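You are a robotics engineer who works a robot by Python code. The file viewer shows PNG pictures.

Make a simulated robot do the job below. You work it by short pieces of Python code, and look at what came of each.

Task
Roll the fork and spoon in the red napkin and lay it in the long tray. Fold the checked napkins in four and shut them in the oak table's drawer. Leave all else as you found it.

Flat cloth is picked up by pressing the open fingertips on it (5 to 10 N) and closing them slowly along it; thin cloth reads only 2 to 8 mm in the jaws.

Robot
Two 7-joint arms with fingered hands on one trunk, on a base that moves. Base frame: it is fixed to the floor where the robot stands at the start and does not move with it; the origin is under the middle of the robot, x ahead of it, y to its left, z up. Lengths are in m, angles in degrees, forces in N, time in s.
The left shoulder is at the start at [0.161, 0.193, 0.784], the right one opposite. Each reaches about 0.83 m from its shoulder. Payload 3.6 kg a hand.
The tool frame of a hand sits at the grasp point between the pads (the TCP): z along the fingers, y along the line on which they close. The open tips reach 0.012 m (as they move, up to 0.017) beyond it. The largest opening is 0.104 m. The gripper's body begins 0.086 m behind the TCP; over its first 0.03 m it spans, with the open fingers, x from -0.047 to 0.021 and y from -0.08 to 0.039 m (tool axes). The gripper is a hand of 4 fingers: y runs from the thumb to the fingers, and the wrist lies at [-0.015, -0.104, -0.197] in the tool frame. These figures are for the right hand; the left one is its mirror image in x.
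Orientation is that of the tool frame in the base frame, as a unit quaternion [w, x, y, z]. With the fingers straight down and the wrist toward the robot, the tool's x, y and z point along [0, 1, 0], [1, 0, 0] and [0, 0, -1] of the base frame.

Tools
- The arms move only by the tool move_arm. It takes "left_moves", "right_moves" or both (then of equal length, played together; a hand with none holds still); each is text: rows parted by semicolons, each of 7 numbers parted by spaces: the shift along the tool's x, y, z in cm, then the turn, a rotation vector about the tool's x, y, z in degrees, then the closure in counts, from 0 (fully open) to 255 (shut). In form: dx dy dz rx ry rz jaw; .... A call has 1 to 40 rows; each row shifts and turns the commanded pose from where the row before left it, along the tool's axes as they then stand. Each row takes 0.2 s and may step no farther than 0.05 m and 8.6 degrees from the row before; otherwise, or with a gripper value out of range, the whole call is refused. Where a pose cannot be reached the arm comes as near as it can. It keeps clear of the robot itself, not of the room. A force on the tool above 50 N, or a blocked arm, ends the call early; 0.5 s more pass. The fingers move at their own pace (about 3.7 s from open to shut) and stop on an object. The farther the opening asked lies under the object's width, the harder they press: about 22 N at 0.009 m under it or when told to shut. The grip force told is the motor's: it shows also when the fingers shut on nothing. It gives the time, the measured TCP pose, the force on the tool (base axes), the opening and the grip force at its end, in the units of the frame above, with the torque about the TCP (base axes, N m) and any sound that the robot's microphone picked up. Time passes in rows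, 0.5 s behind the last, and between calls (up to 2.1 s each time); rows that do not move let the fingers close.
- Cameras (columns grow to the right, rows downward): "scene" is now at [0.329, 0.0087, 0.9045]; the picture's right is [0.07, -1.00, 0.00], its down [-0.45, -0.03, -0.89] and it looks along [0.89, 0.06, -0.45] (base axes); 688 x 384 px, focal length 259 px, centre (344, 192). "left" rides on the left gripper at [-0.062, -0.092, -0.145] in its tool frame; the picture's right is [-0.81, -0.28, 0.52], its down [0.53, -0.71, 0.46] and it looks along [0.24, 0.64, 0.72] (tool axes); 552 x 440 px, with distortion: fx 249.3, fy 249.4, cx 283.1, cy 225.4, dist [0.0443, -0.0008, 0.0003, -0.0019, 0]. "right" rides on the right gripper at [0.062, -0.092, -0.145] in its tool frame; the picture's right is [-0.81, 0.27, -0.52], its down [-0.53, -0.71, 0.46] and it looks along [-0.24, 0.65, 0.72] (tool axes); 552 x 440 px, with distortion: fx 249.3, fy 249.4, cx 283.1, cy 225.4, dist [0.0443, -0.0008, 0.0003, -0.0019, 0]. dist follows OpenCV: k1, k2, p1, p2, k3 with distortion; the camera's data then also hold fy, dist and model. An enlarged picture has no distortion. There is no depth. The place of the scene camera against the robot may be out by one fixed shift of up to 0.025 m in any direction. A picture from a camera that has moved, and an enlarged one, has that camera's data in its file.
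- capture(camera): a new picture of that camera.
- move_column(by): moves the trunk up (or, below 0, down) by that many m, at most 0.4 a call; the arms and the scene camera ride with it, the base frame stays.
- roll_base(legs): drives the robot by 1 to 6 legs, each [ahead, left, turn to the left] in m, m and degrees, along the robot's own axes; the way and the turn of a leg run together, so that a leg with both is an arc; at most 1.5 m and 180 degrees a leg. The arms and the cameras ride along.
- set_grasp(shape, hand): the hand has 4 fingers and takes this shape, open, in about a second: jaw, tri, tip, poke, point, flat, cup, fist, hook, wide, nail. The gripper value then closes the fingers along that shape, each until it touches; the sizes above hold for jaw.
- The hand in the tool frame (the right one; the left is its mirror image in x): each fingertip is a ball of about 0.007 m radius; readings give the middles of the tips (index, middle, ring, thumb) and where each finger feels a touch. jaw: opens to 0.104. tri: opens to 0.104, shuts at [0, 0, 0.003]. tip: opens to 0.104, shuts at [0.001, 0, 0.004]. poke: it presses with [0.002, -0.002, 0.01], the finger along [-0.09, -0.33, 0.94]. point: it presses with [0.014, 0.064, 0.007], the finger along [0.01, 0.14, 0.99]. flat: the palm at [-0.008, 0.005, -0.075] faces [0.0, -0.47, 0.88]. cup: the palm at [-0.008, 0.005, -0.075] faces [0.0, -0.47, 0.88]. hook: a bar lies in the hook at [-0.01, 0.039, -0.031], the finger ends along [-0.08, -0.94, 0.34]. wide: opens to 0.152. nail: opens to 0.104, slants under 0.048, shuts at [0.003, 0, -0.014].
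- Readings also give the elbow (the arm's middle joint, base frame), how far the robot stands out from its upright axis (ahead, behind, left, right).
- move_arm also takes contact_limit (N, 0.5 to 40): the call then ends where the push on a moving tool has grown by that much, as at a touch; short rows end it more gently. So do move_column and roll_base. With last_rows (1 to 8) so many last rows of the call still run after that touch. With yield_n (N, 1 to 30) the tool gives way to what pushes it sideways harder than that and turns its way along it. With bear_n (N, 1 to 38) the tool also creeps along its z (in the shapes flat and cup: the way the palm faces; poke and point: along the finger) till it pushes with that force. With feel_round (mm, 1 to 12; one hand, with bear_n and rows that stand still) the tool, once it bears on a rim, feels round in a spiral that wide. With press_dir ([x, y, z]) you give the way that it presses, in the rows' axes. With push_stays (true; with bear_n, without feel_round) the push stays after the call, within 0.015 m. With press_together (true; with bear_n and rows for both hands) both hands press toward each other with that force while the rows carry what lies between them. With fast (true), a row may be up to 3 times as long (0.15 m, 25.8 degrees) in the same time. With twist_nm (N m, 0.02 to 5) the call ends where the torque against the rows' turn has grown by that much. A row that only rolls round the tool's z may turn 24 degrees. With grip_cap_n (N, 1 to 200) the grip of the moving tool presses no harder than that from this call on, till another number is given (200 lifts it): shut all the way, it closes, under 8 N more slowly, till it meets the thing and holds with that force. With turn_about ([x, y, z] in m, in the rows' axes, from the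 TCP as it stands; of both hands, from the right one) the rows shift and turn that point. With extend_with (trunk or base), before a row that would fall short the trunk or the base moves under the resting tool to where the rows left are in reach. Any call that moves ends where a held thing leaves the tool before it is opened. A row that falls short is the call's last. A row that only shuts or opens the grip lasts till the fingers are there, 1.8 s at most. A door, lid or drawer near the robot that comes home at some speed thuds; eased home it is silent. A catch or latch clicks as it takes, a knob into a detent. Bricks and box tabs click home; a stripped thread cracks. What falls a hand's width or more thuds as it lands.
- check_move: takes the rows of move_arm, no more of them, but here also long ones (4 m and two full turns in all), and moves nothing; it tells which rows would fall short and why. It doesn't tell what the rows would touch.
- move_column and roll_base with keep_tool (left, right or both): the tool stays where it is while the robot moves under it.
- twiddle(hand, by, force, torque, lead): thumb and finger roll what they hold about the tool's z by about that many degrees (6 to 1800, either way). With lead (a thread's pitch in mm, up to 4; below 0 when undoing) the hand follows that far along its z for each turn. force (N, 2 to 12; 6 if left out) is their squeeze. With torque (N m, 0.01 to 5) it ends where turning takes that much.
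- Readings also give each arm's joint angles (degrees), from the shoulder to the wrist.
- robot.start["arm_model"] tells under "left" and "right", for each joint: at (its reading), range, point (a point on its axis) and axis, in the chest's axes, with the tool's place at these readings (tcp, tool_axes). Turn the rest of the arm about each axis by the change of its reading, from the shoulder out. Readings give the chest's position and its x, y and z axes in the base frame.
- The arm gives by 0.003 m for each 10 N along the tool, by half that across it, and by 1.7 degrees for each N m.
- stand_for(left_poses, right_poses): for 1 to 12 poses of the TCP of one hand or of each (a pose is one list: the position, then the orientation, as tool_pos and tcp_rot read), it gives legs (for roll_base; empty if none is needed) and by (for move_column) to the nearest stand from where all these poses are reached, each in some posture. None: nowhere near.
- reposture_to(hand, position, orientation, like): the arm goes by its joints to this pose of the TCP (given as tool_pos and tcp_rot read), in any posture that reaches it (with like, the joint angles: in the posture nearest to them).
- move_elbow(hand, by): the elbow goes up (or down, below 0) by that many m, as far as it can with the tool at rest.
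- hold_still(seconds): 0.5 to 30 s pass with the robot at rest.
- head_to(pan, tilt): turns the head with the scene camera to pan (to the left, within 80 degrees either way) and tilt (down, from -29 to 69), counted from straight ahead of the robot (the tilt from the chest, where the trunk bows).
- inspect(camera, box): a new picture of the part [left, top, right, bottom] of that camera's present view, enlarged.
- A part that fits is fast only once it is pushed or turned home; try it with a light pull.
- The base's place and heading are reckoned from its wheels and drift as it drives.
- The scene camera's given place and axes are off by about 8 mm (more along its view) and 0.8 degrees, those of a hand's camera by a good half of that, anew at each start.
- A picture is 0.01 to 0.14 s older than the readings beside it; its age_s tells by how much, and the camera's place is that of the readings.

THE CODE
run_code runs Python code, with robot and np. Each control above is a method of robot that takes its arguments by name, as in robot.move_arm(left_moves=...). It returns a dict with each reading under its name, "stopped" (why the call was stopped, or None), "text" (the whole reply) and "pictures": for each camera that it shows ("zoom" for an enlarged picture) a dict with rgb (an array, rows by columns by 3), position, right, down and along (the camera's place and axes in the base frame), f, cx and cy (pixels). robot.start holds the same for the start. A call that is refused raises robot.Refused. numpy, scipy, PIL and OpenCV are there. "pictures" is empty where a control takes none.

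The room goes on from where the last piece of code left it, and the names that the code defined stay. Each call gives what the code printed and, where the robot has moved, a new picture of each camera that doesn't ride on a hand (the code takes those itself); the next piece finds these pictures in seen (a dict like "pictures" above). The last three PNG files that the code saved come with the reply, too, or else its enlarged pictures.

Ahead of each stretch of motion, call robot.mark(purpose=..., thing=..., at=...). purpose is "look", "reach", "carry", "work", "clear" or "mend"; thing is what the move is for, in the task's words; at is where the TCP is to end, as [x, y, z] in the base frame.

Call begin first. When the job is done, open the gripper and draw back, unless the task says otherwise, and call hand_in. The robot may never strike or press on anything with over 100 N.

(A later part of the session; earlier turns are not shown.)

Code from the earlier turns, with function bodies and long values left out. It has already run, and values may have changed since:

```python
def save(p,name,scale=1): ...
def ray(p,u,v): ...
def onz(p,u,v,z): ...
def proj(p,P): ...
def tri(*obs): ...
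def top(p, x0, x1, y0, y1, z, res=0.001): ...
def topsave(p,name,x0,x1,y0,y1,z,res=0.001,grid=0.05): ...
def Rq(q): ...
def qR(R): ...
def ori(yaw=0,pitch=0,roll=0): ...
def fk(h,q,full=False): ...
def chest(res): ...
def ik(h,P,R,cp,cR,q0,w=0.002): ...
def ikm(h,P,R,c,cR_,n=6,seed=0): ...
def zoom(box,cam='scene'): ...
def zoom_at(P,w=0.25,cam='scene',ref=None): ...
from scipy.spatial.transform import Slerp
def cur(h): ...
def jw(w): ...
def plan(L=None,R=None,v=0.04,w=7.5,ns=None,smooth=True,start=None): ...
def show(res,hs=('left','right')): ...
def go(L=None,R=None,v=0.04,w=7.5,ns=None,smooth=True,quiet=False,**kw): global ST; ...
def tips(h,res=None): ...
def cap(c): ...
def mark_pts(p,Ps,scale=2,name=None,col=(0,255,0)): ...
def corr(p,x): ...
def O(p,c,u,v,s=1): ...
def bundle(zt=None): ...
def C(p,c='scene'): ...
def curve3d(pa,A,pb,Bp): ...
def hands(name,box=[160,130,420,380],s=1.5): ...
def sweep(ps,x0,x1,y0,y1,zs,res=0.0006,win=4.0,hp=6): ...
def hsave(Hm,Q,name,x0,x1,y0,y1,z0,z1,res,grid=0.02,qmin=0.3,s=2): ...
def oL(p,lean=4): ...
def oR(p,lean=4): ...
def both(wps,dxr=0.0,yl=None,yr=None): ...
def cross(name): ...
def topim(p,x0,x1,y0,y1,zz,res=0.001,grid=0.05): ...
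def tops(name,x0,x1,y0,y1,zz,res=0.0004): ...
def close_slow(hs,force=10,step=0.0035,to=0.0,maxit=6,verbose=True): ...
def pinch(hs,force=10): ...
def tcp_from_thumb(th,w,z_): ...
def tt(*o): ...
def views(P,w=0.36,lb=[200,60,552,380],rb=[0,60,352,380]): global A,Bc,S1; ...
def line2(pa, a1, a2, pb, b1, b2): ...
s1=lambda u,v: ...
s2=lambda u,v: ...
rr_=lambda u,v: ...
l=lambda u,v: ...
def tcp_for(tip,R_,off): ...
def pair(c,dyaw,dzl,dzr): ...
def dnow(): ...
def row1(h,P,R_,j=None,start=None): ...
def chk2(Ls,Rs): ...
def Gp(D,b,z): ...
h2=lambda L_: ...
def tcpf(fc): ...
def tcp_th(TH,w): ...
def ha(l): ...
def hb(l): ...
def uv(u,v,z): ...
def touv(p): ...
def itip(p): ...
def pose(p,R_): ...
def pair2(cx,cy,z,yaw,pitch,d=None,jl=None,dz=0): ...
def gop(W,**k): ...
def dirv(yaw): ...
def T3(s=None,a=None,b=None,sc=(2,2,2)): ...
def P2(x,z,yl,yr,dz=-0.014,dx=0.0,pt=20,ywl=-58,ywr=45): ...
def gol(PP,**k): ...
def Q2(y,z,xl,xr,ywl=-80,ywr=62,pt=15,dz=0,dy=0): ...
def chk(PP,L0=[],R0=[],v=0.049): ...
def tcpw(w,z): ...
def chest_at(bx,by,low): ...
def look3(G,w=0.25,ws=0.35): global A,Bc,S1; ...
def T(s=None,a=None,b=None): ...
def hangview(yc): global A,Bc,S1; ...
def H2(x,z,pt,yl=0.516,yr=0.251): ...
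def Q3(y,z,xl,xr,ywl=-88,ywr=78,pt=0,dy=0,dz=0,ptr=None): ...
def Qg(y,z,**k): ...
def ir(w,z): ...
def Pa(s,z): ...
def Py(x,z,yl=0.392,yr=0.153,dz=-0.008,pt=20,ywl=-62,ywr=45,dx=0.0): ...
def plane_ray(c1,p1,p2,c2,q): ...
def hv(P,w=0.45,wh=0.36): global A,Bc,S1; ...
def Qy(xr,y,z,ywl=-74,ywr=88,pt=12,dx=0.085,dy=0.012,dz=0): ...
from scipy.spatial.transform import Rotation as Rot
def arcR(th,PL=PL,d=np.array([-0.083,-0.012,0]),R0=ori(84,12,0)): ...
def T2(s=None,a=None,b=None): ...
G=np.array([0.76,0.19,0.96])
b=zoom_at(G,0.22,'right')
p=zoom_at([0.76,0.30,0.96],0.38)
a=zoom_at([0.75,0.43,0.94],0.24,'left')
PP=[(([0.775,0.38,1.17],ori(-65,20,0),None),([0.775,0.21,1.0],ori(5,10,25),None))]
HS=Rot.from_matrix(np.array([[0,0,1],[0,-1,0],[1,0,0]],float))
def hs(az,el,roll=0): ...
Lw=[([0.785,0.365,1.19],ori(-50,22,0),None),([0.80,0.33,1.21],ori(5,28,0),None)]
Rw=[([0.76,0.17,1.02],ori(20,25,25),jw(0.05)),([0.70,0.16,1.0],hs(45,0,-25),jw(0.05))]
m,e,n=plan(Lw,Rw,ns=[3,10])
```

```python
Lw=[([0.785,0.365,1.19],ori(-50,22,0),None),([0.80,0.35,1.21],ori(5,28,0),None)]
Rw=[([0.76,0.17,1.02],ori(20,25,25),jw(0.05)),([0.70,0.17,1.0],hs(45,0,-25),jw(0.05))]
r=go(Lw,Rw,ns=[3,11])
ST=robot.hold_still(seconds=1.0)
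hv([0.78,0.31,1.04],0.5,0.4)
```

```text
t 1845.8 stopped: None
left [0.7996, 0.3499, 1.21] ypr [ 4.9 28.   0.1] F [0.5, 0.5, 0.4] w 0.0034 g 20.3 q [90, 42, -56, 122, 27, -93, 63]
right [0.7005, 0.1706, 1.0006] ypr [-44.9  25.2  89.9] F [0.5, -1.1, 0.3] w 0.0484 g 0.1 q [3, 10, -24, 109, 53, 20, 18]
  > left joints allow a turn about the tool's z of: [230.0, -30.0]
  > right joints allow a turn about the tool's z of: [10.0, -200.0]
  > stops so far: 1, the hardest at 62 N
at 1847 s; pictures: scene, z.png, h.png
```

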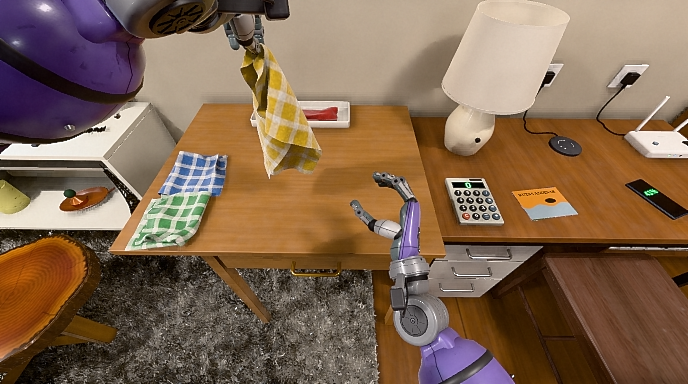

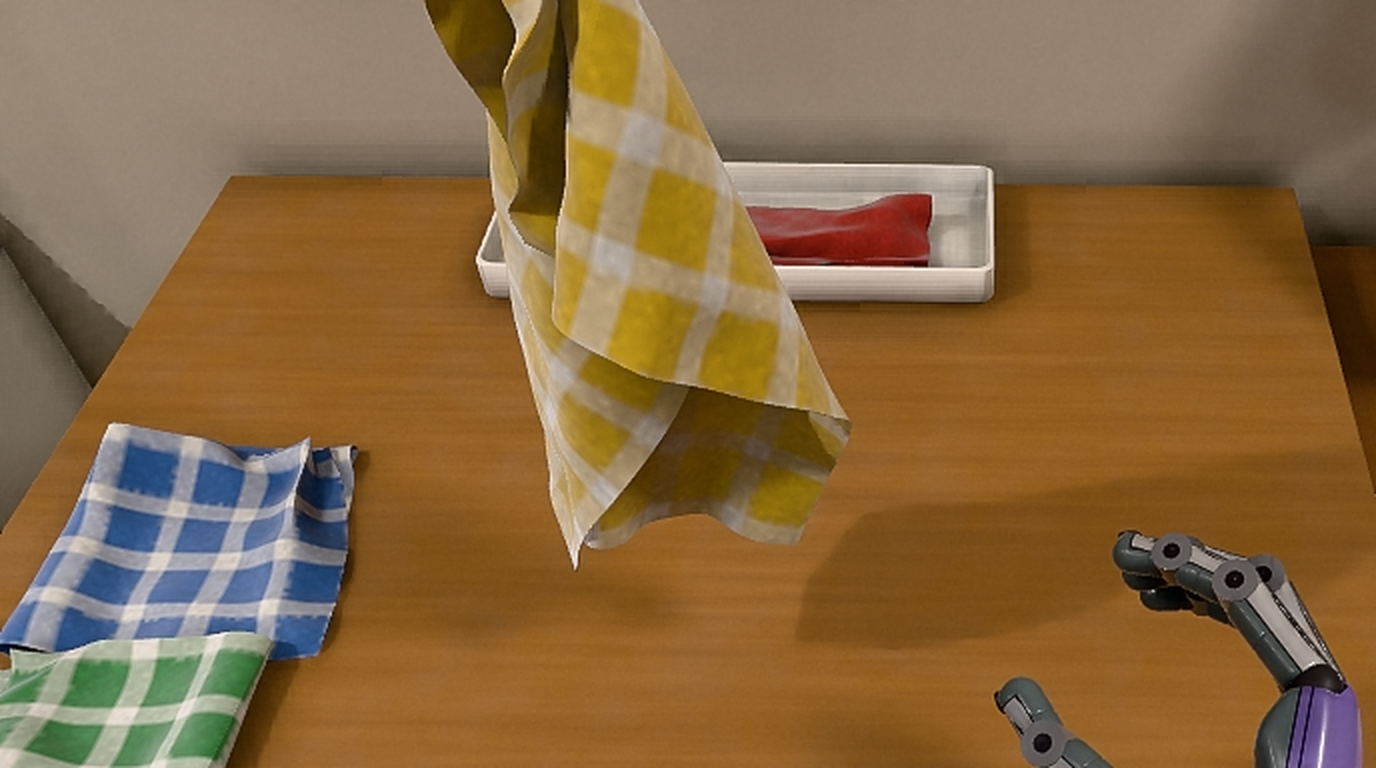

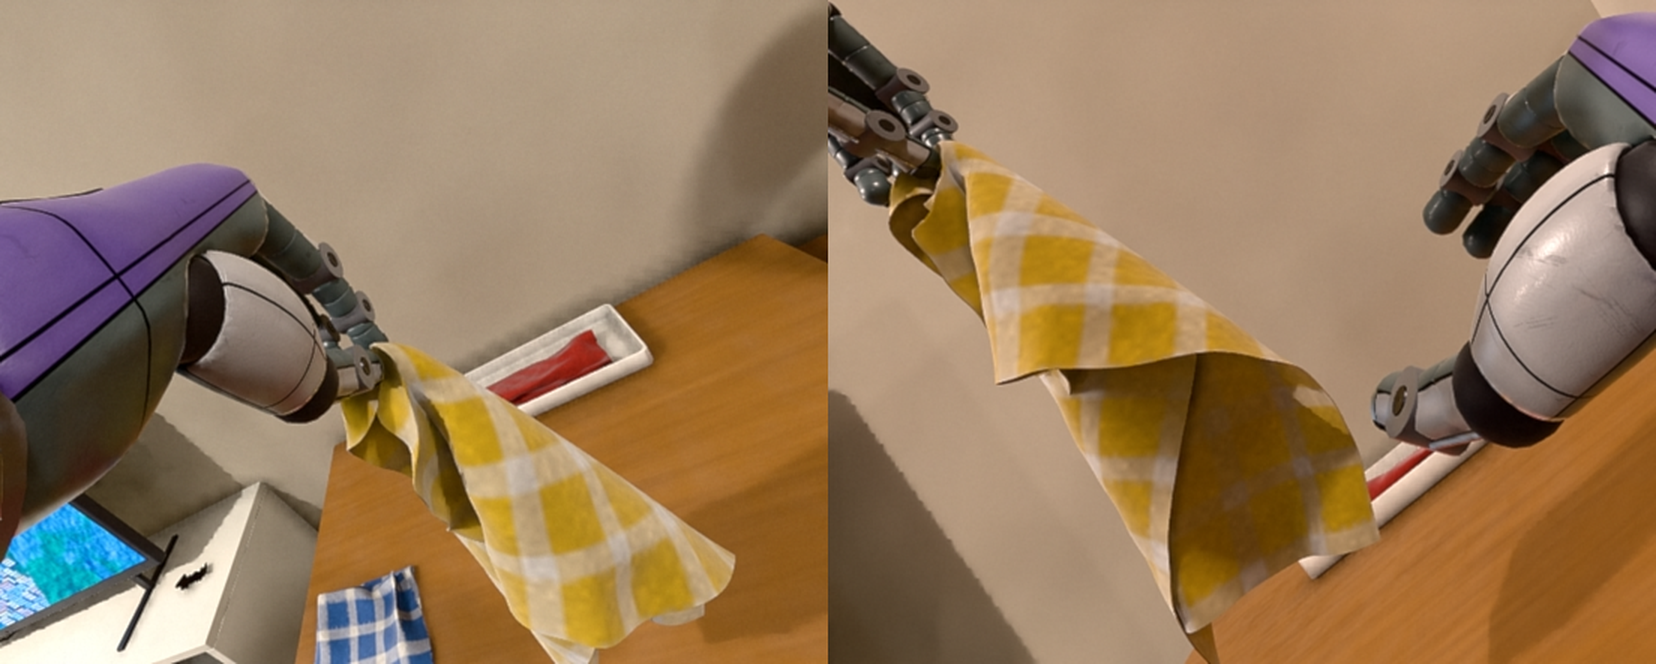

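```python
pts={'c2':T((583,342),(555,640),(1008,377)),'c3':T((685,382),(625,635),(1095,366)),'c4':T((778,401),(682,605),(1185,355)),'M':T((793,405),None,(1203,353)),'c5':T((828,412),None,(1265,357)),
'c3s1':T((710,292),(620,550),(1100,298)),'c4s1':T((790,320),None,(1190,300)),'c2s1':T((610,260),(533,560),(1005,298)),'lower hem':T((640,462),None,(1178,470)),'corner':T((800,542),None,(1378,540)),'c6':T((845,432),None,(1320,385))}
for k,v in pts.items(): print(k,v)
```

```text
c2 ([0.7555, 0.3411, 1.0823], [0.0015, 0.0012, 0.0012])
c3 ([0.7604, 0.3137, 1.0629], [0.0017, 0.004, 0.0026])
c4 ([0.7744, 0.2873, 1.0432], [0.0043, 0.0061, 0.0024])
M ([0.775, 0.278, 1.0398], [0.0001, 0.0001])
c5 ([0.7938, 0.2669, 1.0211], [0.0012, 0.0012])
c3s1 ([0.7759, 0.3014, 1.0889], [0.0002, 0.0003, 0.0005])
c4s1 ([0.7926, 0.2776, 1.0651], [0.0007, 0.0007])
c2s1 ([0.766, 0.3297, 1.1119], [0.003, 0.0023, 0.0017])
lower hem ([0.789, 0.3375, 1.0035], [0.0072, 0.0072])
corner ([0.8284, 0.2927, 0.9101], [0.0008, 0.0008])
c6 ([0.8145, 0.2631, 0.9926], [0.0017, 0.0017])
at 1847 s; pictures: none, as the robot has not moved
```

```python
M0=np.array([0.776,0.279,1.039]); t0=np.array([0.47,-0.66,-0.59]); t0/=np.linalg.norm(t0); d0=np.array([0.6,-0.27,0.75]); d0-=t0*d0.dot(t0); d0/=np.linalg.norm(d0); n0=np.cross(t0,d0)
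def Rzy(z,y):
    z=np.array(z,float); z/=np.linalg.norm(z); y=np.array(y,float); y-=z*y.dot(z); y/=np.linalg.norm(y); return Rot.from_matrix(np.stack([np.cross(y,z),y,z],1))
def Rz(a): return Rot.from_euler('z',a,degrees=True)
PL0=np.array(ST['left_tool_pos'])
def cand(D,dl,PLn,a=35):
    M=PLn+Rz(D).apply(M0-PL0); d=Rz(D).apply(d0)
    Rg=Rz(D+dl)*Rzy(np.cos(np.radians(a))*d0+np.sin(np.radians(a))*t0,n0)
    return M+0.015*d,Rg
for D,PLn in [(0,PL0),(20,np.array([0.80,0.35,1.19])),(35,np.array([0.80,0.36,1.18])),(45,np.array([0.80,0.38,1.18]))]:
    for dl in (15,30):
        Pg,Rg=cand(D,dl,PLn); zg=Rg.apply([0,0,1])
        s=chk([((PLn,ori(5+D,28,0),None),(Pg-0.06*zg,Rg,None)),((PLn,ori(5+D,28,0),None),(Pg,Rg,None))])
        print(D,dl,np.round(Pg,3),'wrist',np.round(Pg+Rg.apply([-0.015,-0.104,-0.197]),2),s[:260].replace('\n',' | '))
```

```text
0 15 [0.785 0.275 1.05 ] wrist [0.66 0.43 0.95] right hand would fall short: row 1, 2 (row 1: joint 6 at its end (1 is at the shoulder); short by 0.028 m and 15.0 degrees; no clear posture reaches the last pose from here; it does with the base 0.071 m ahead and 0.071 to the left; with extend_with the robot 
0 30 [0.785 0.275 1.05 ] wrist [0.62 0.39 0.95] right hand would fall short: row 1, 2 (row 1: the arm would meet the robot's body; short by 0.004 m and 2.0 degrees; the last pose is in reach with the trunk moved by -0.1 m; with extend_with the robot looks for a place from which the rows are in reach)
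20 15 [0.812 0.275 1.031] wrist [0.64 0.38 0.93] right hand would fall short: row 2 (row 2: the arm would meet the robot's body; short by 0.059 m and 1.0 degrees; the last pose is in reach with the trunk moved by -0.05 m; with extend_with the robot looks for a place from which the rows are in reach)
20 30 [0.812 0.275 1.031] wrist [0.62 0.33 0.93] every row is in reach
35 15 [0.831 0.29  1.021] wrist [0.64 0.35 0.92] every row is in reach
35 30 [0.831 0.29  1.021] wrist [0.63 0.3  0.92] every row is in reach
45 15 [0.843 0.317 1.021] wrist [0.64 0.34 0.92] every row is in reach
45 30 [0.843 0.317 1.021] wrist [0.64 0.29 0.92] every row is in reach
at 1847 s; pictures: scene
```

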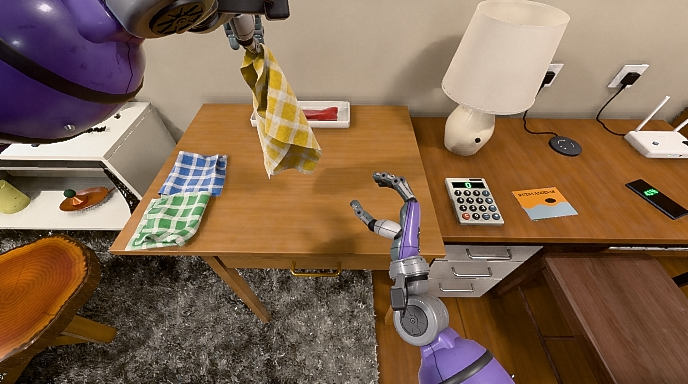

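```python
D=40; PLn=np.array([0.80,0.38,1.19]); Pg,Rg=cand(D,15,PLn); zg=Rg.apply([0,0,1])
robot.mark(purpose='reach',thing='yellow checked napkin',at=Pg.tolist())
r=gol([((PLn,ori(5+D,28,0),None),(Pg-0.075*zg+[0,0,-0.01],Rg,jw(0.04)))],ns=[9])
ST=robot.hold_still(seconds=1.0)
print(Pg); hv(Pg,0.36,0.3)
```

```text
t 1849.9 stopped: None
left [0.8, 0.3796, 1.1901] ypr [45.1 27.7  0.2] F [0.4, 0.0, 0.4] w 0.0034 g 19.5 q [120, 30, -97, 107, 41, -116, 108]
right [0.7684, 0.2917, 0.9996] ypr [-77.8  15.6 107.3] F [0.4, -1.3, 0.3] w 0.04 g 0.0 q [38, -14, -56, 53, 75, 84, 15]
  > left joints allow a turn about the tool's z of: [260.0, -70.0]
  > right joints allow a turn about the tool's z of: [70.0, -360.0]
  > stops so far: 1, the hardest at 62 N
[0.8369 0.3131 1.0305]
at 1851 s; pictures: scene, z.png, h.png
```

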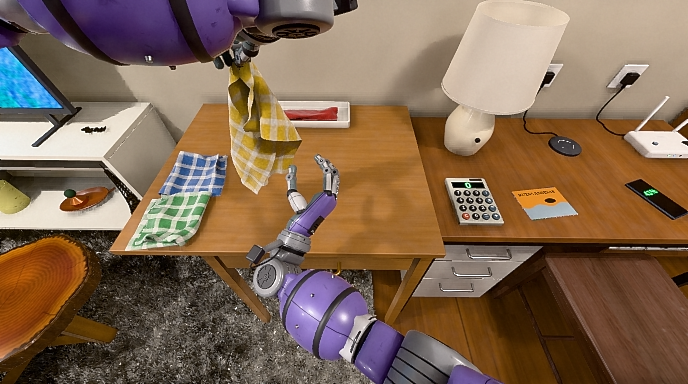

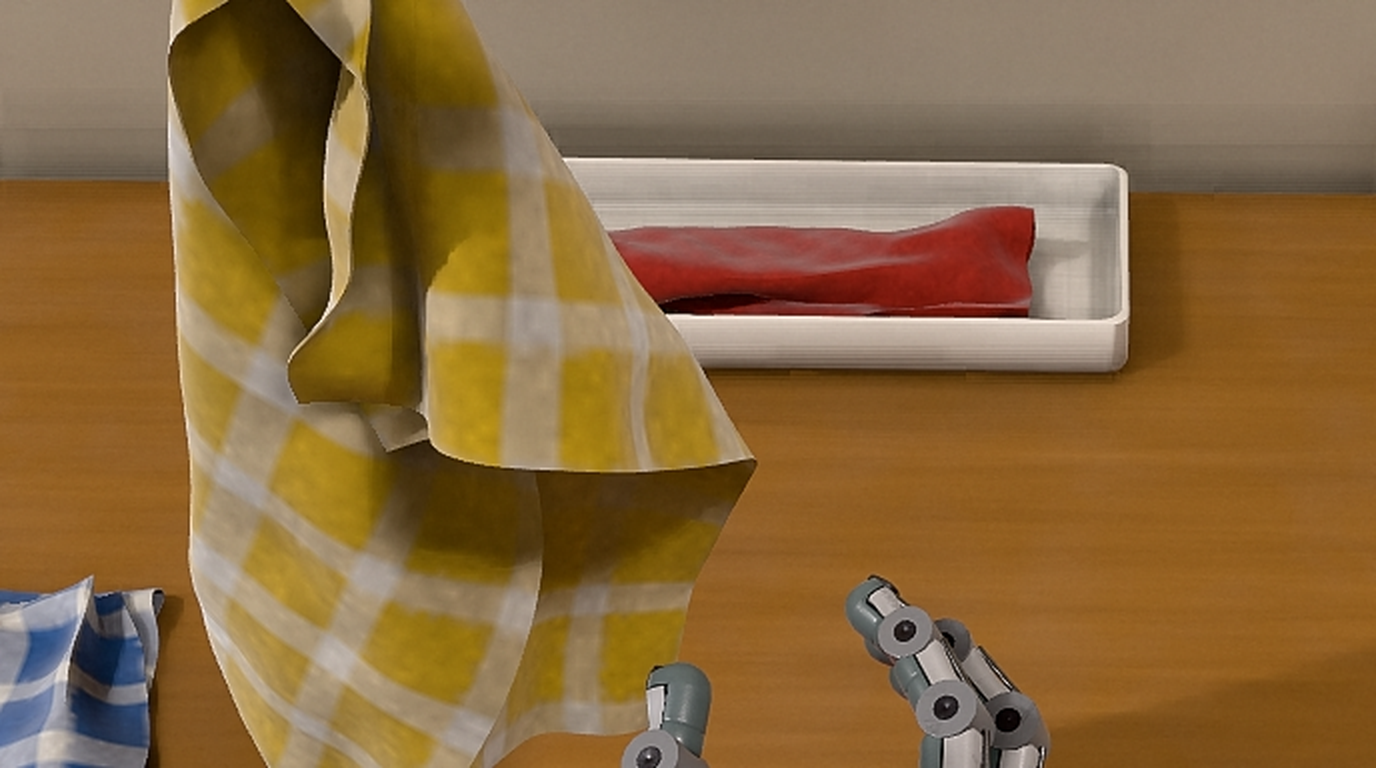

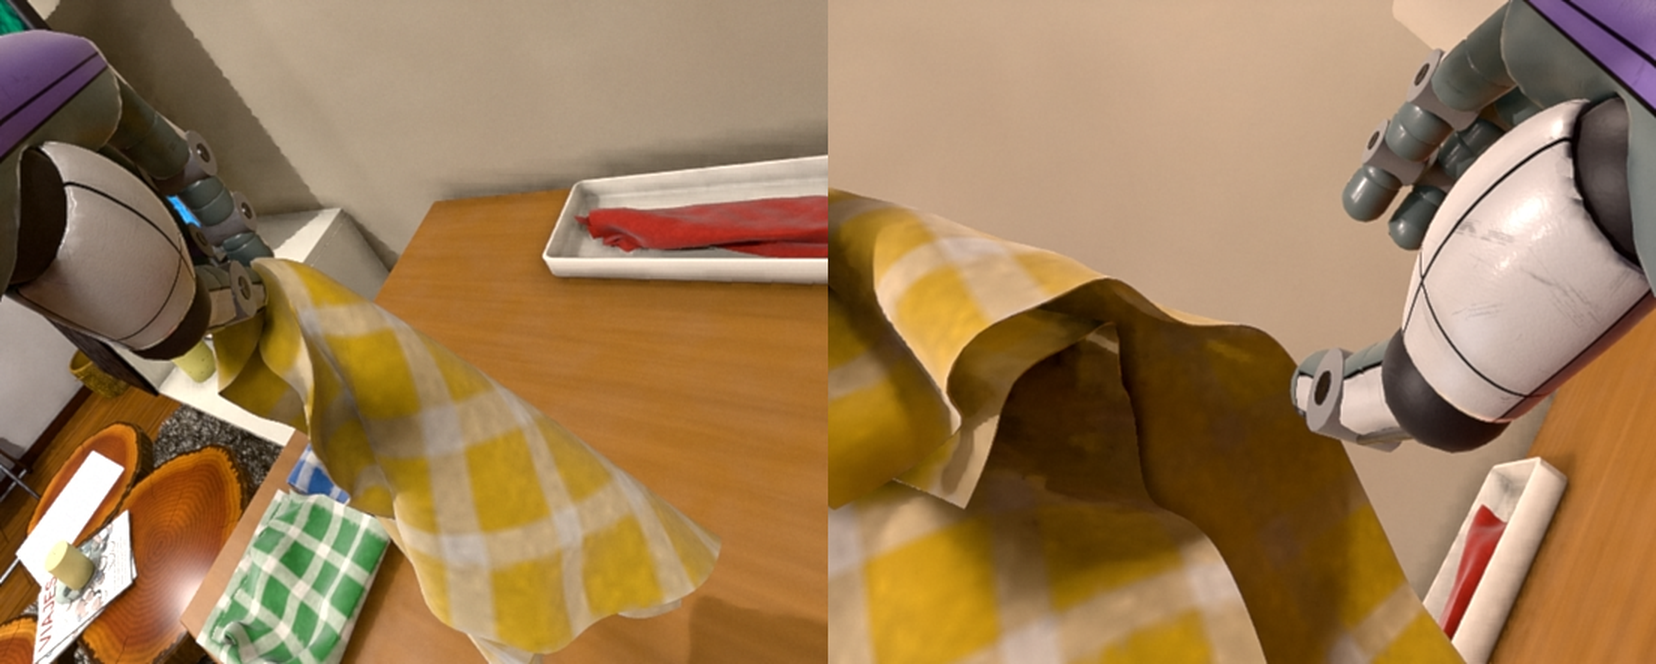

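```python
G=np.array([0.825,0.325,1.04])
a=zoom_at(G,0.16,'left'); A2=C(a,'left'); save(a,'a.png',2)
b=zoom_at(G,0.16,'right'); B2=C(b,'right'); save(b,'b.png',2)
p=zoom_at(G,0.2); save(p,'z.png',2); S2=C(p)
for s,a_,b_ in [((530,468),(470,635),(1000,322)),((640,470),(578,640),(1085,285)),((725,465),(670,600),(1160,303)),((752,462),(715,560),(1240,325))]:
    print(T(s,a_),T(s,None,b_),T(None,a_,b_))
```

```text
([0.7677, 0.3446, 1.0643], [0.0015, 0.0015]) ([0.7692, 0.3468, 1.0626], [0.0029, 0.0029]) ([0.7681, 0.3486, 1.0624], [0.0011, 0.0011])
([0.7853, 0.3232, 1.0489], [0.0005, 0.0005]) ([0.778, 0.326, 1.0561], [0.0054, 0.0054]) ([0.7835, 0.3257, 1.0578], [0.0054, 0.0054])
([0.8145, 0.3097, 1.0273], [0.0011, 0.0011]) ([0.7983, 0.313, 1.0428], [0.0086, 0.0086]) ([0.8096, 0.3125, 1.0462], [0.0076, 0.0076])
([0.8403, 0.3073, 1.0071], [0.0003, 0.0003]) ([0.8196, 0.3059, 1.0253], [0.0037, 0.0037]) ([0.8329, 0.3043, 1.028], [0.003, 0.003])
at 1851 s; pictures: a.png, b.png, z.png
```

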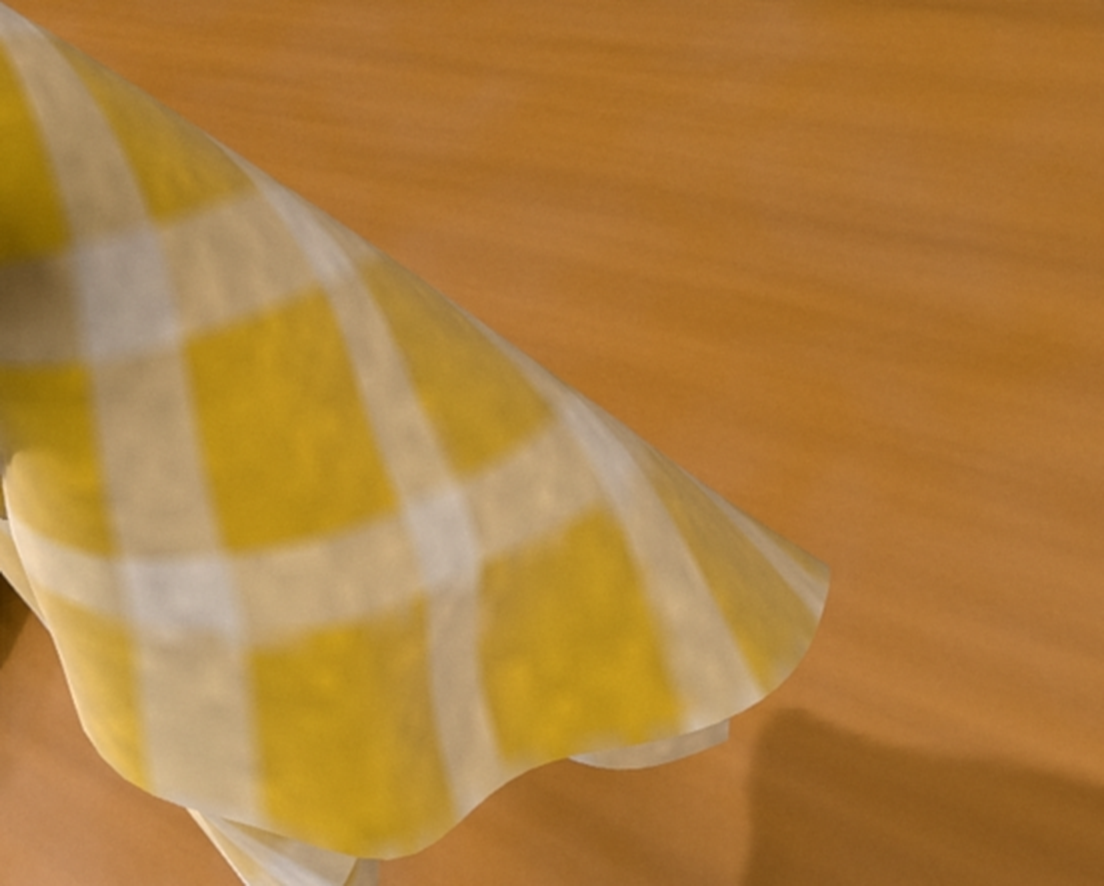

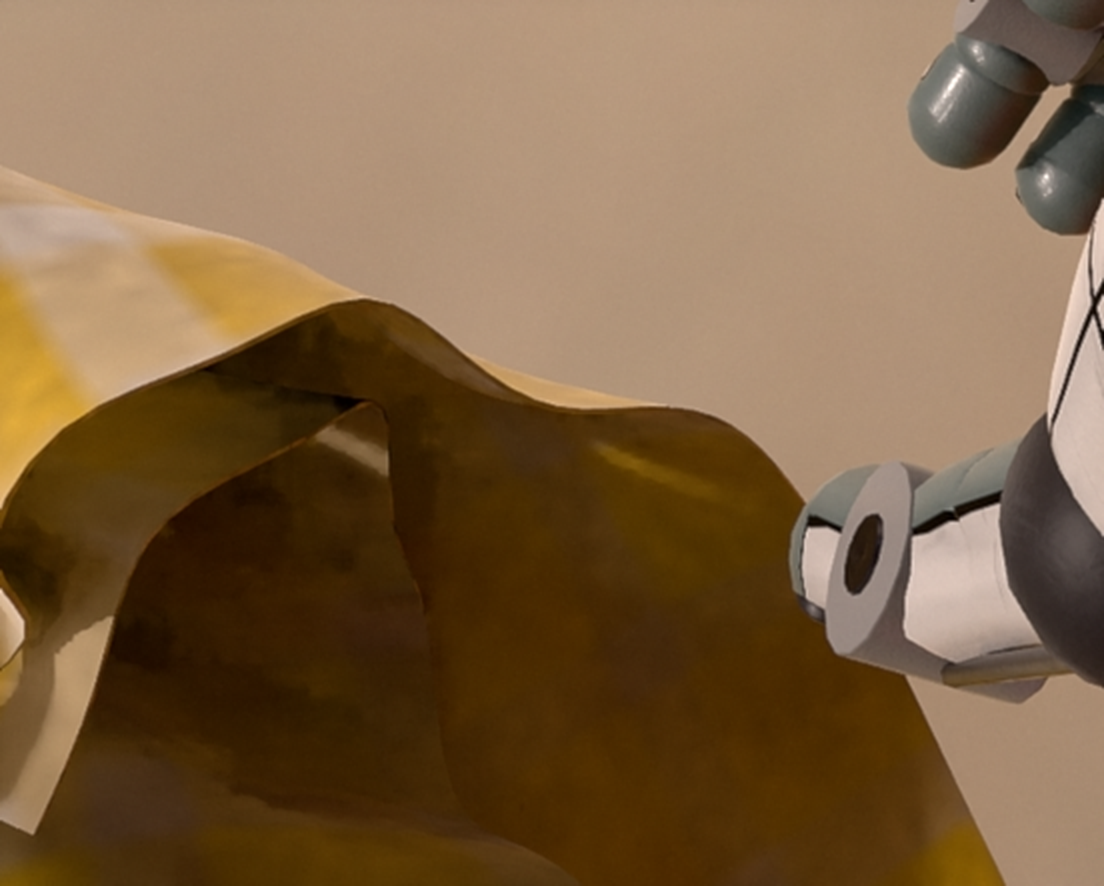

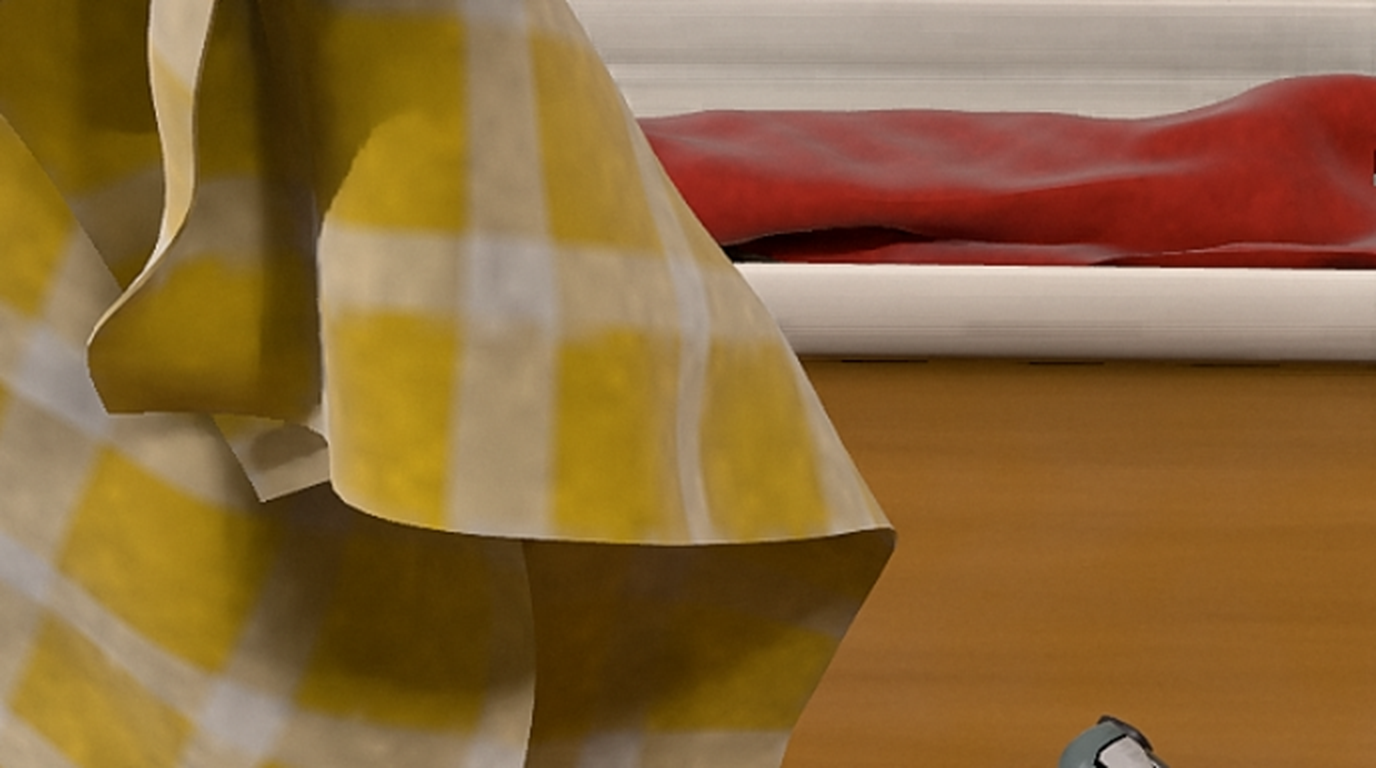

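```python
c4=np.array(T2((845,532),(720,718))[0]); M=np.array(T2((862,530),(762,697))[0]); c4s=np.array(T2((775,325),(592,465))[0]); c3s=np.array(T2((692,295),(440,540))[0])
print(c4,M,c4s,c3s,T2((698,542),(482,795)),T2((890,530),(828,590)))
print('lower hem',T((538,600),None,(1240,585)),T((505,690),None,(1262,660)))
print('tips',tips('right'))
```

```text
[0.8175 0.3102 1.0231] [0.824  0.3086 1.018 ] [0.8345 0.3202 1.0485] [0.8088 0.3244 1.0719] ([0.7904, 0.3252, 1.0432], [0.0004, 0.0004]) ([0.8495, 0.3099, 0.9974], [0.0003, 0.0003])
lower hem ([0.81, 0.3649, 0.9828], [0.0006, 0.0006]) ([0.7873, 0.3719, 0.9704], [0.001, 0.001])
tips [[0.7763 0.2686 1.0133]
 [0.7818 0.2653 0.9979]
 [0.7835 0.2609 0.9805]
 [0.7658 0.3189 0.9929]]
at 1851 s; pictures: none, as the robot has not moved
```

```python
Pg=np.array([0.831,0.3135,1.033])
robot.mark(purpose='reach',thing='yellow checked napkin',at=Pg.tolist())
r=go(R=[(Pg-0.03*zg+[0,0,-0.004],Rg,jw(0.036)),(Pg,Rg,jw(0.032))],ns=[3,3],quiet=True)
r=go(R=[(None,None,255),(None,None,255)],ns=[6,3],smooth=False,grip_cap_n=20)
print(ST['right_fingertips'])
a=zoom_at(G,0.16,'left'); A2=C(a,'left'); save(a,'a.png',2)
b=zoom_at(G,0.14,'right'); B2=C(b,'right'); save(b,'b.png',2)
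p=zoom_at(G,0.2); save(p,'z.png',2); S2=C(p)
```

```text
t 1857.1 stopped: None
right [0.8308, 0.3137, 1.0333] ypr [-77.7  15.2 107.4] F [0.3, -1.7, 0.3] w 0.0035 g 19.9 q [56, -20, -69, 35, 96, 87, 20]
  > left_mean force: [0.35, 0.21, 0.53]
  > right_mean force: [0.34, -1.58, 0.35]
  > right joints allow a turn about the tool's z of: [110.0, 0.0]
  > stops so far: 1, the hardest at 62 N
[[0.0058, 0.0073, 0.003], [-0.0108, 0.0071, 0.0025], [-0.0277, 0.0035, -0.0001], [0.0003, -0.0025, 0.0001]]
at 1858 s; pictures: scene, a.png, b.png, z.png
```

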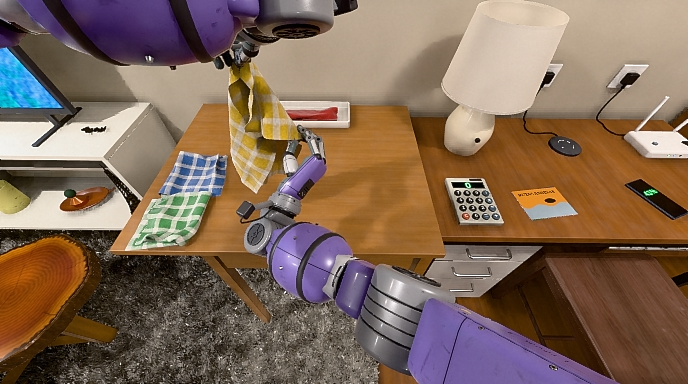

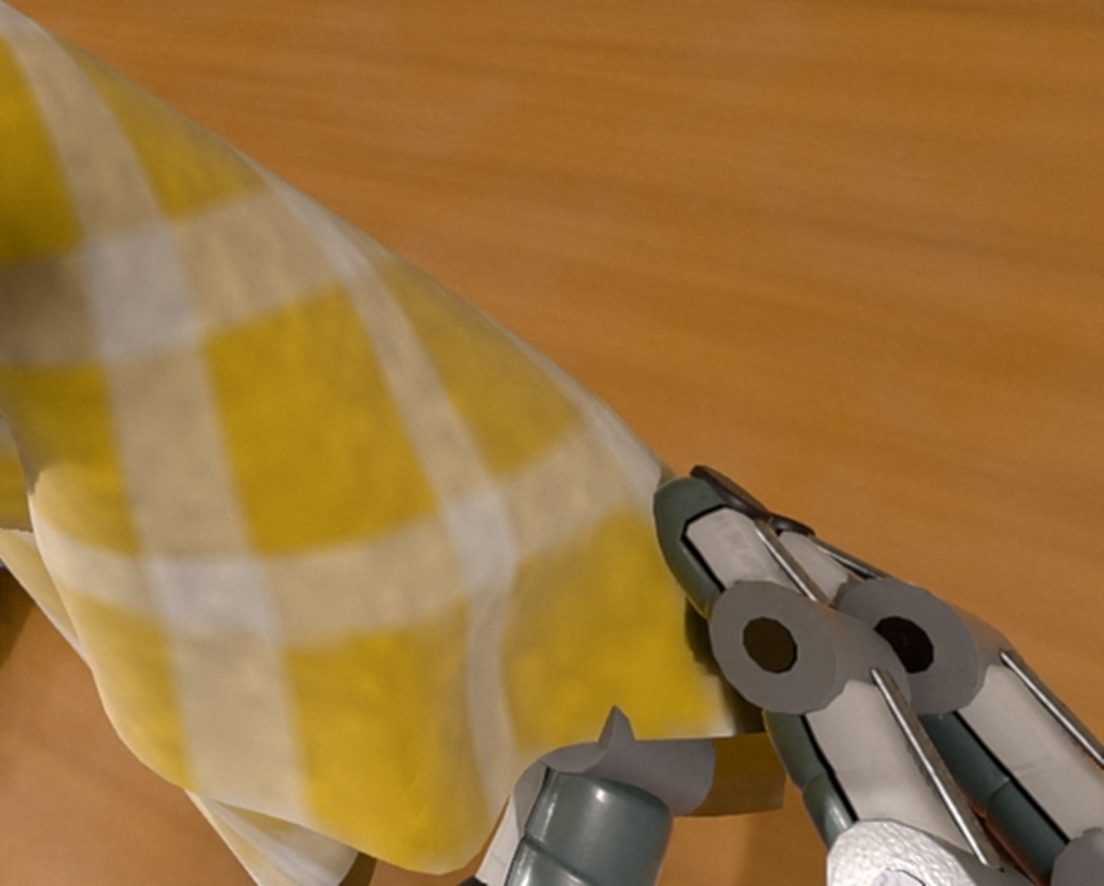

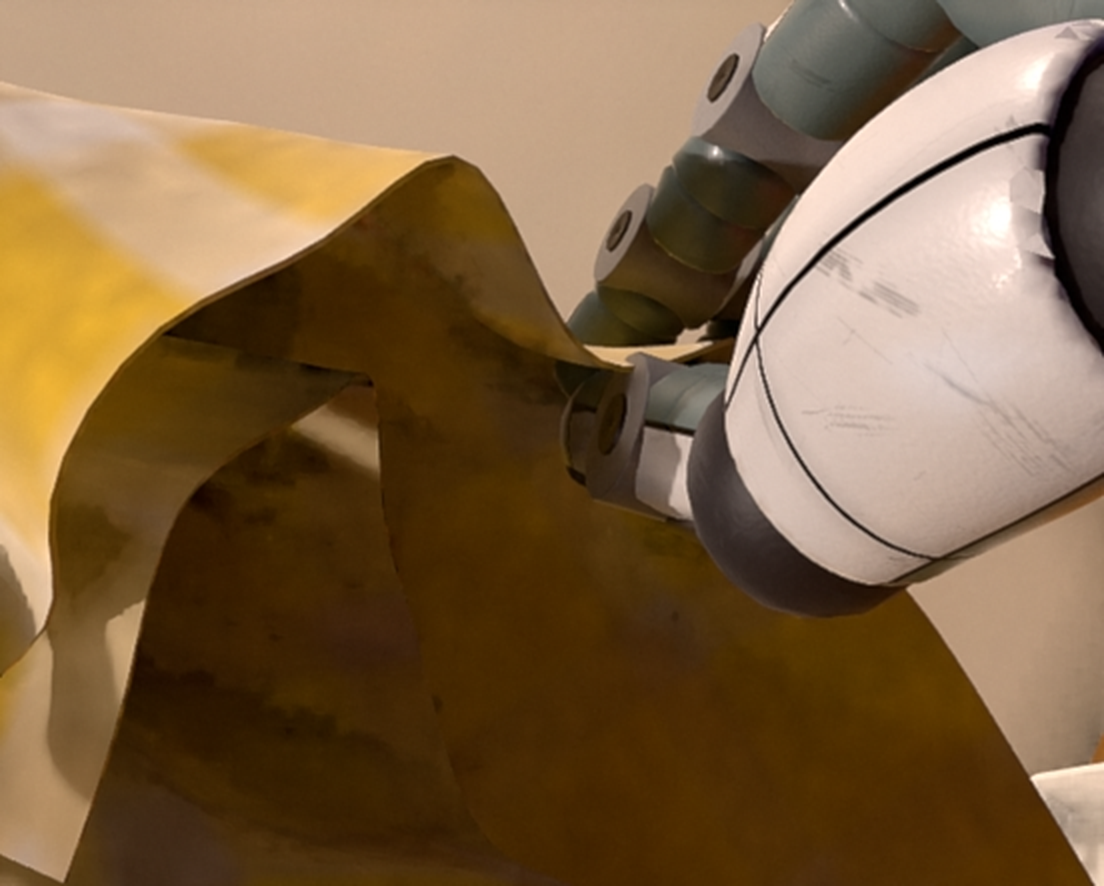

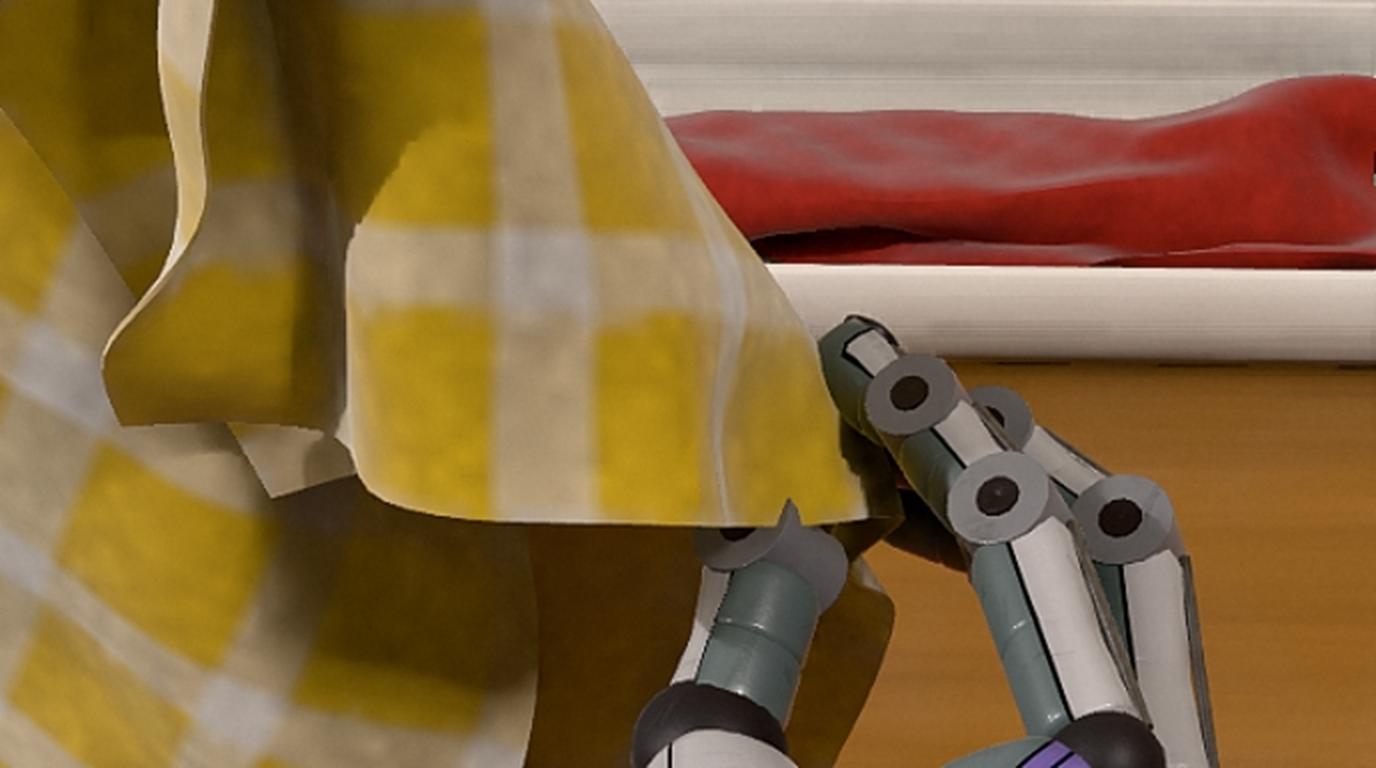

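```python
robot.mark(purpose='work',thing='yellow checked napkin',at=[0.80,0.20,1.17])
R1=Slerp([0,1],Rot.concatenate([Rg,ori(57,45,0)]))(0.45)
PP=[(([0.79,0.375,1.19],ori(25,26,0),None),([0.82,0.255,1.085],R1,None)),
    (([0.76,0.345,1.13],ori(-10,25,0),None),([0.80,0.20,1.17],ori(57,45,0),None))]
print([round(float(np.linalg.norm(np.array(a[0])-np.array(b[0]))),3) for a,b in PP])
r=gol(PP,ns=[7,9])
hv([0.79,0.28,1.03],0.55,0.45)
```

```text
[0.162, 0.156]
t 1861.7 stopped: None
left [0.7601, 0.3447, 1.1297] ypr [-10.2  25.2  -0.3] F [0.5, 0.5, 0.3] w 0.0034 g 20.5 q [117, 59, -102, 131, 30, -61, 82]
right [0.7994, 0.2003, 1.1693] ypr [57.  44.9 -0.2] F [0.1, -1.1, -0.4] w 0.0034 g 19.9 q [109, 50, -98, 106, 125, -1, -36]
  > left joints allow a turn about the tool's z of: [40.0, -100.0]
  > right joints allow a turn about the tool's z of: [0.0, 0.0]
  > stops so far: 1, the hardest at 62 N
at 1863 s; pictures: scene, z.png, h.png
```

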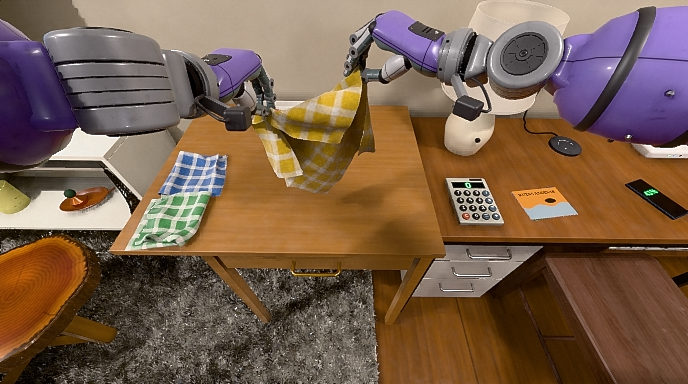

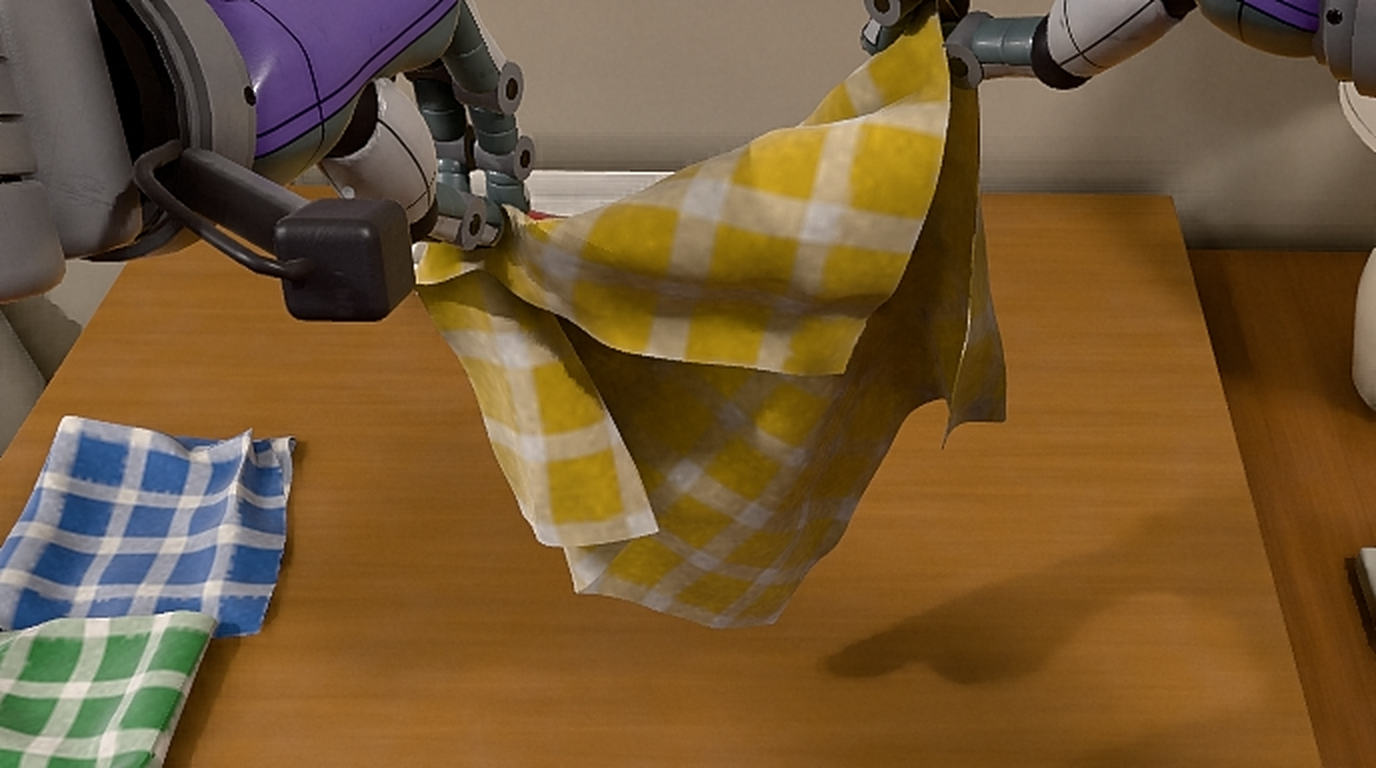

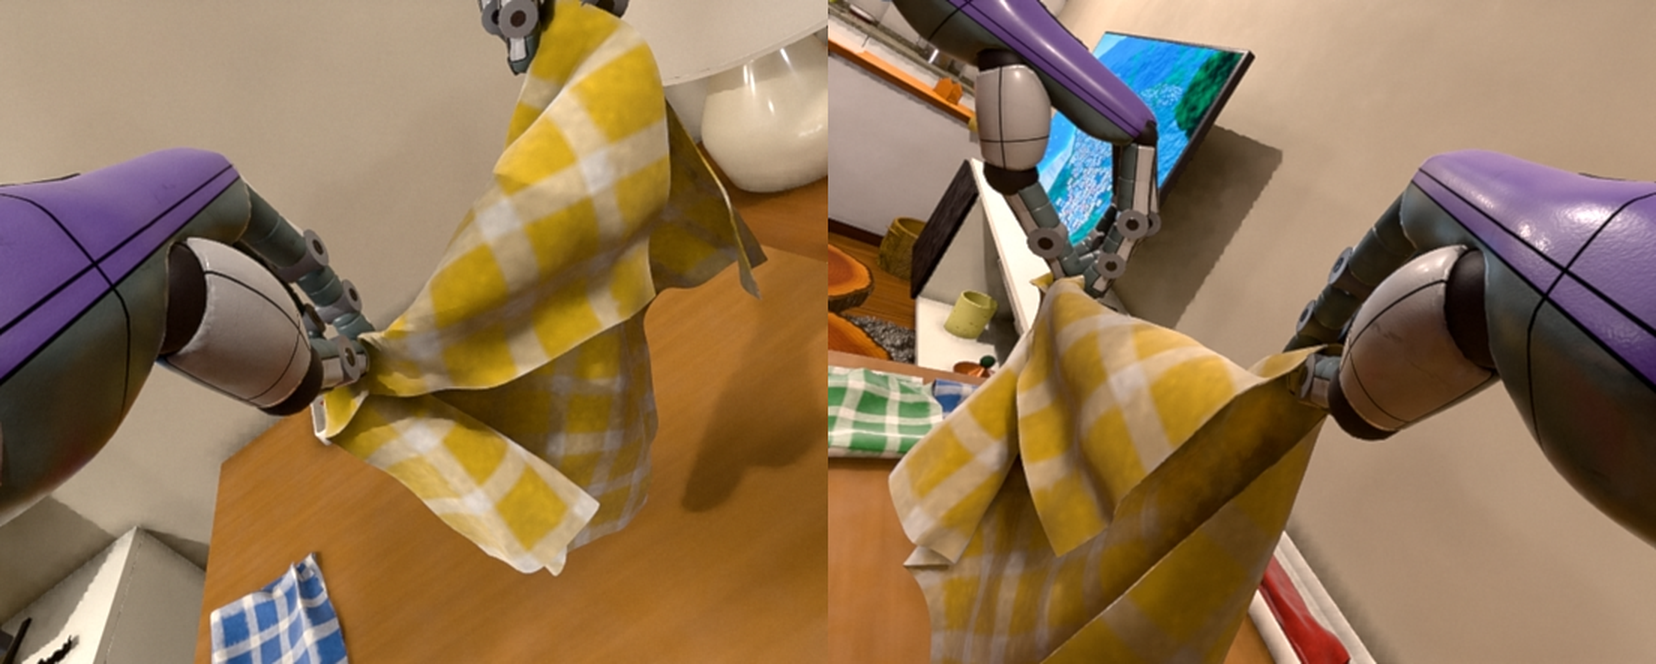

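```python
robot.mark(purpose='reach',thing='yellow checked napkin',at=[0.78,0.42,0.96])
r=go(L=[(None,None,jw(0.035))],ns=[1],quiet=True)
W=[([0.76,0.385,1.12],ori(-10,22,-8),jw(0.05)),([0.78,0.42,0.96],ori(-5,5,-50),jw(0.07))]
m,e,n=plan(L=W,ns=[2,7]); t=robot.check_move(**m)['text']; print(t[:300])
if 'every row' in t[:40]: r=go(L=W,ns=[2,7])
ST=robot.hold_still(seconds=1.0)
hv([0.80,0.22,1.01],0.62,0.45)
```

```text
every row is in reach
left fingertips at the last pose, as now bent (base frame): [[0.804, 0.412, 0.964], [0.806, 0.423, 0.951], [0.808, 0.437, 0.941], [0.754, 0.421, 0.956]]
t 1866.3 stopped: None
left [0.7798, 0.4208, 0.9603] ypr [ -5.    5.3 -49.8] F [0.5, 1.2, -0.3] w 0.0699 g 0.1 q [72, 63, -78, 84, 146, -25, -22]
  > left joints allow a turn about the tool's z of: [60.0, -10.0]
  > stops so far: 1, the hardest at 62 N
at 1868 s; pictures: scene, z.png, h.png
```

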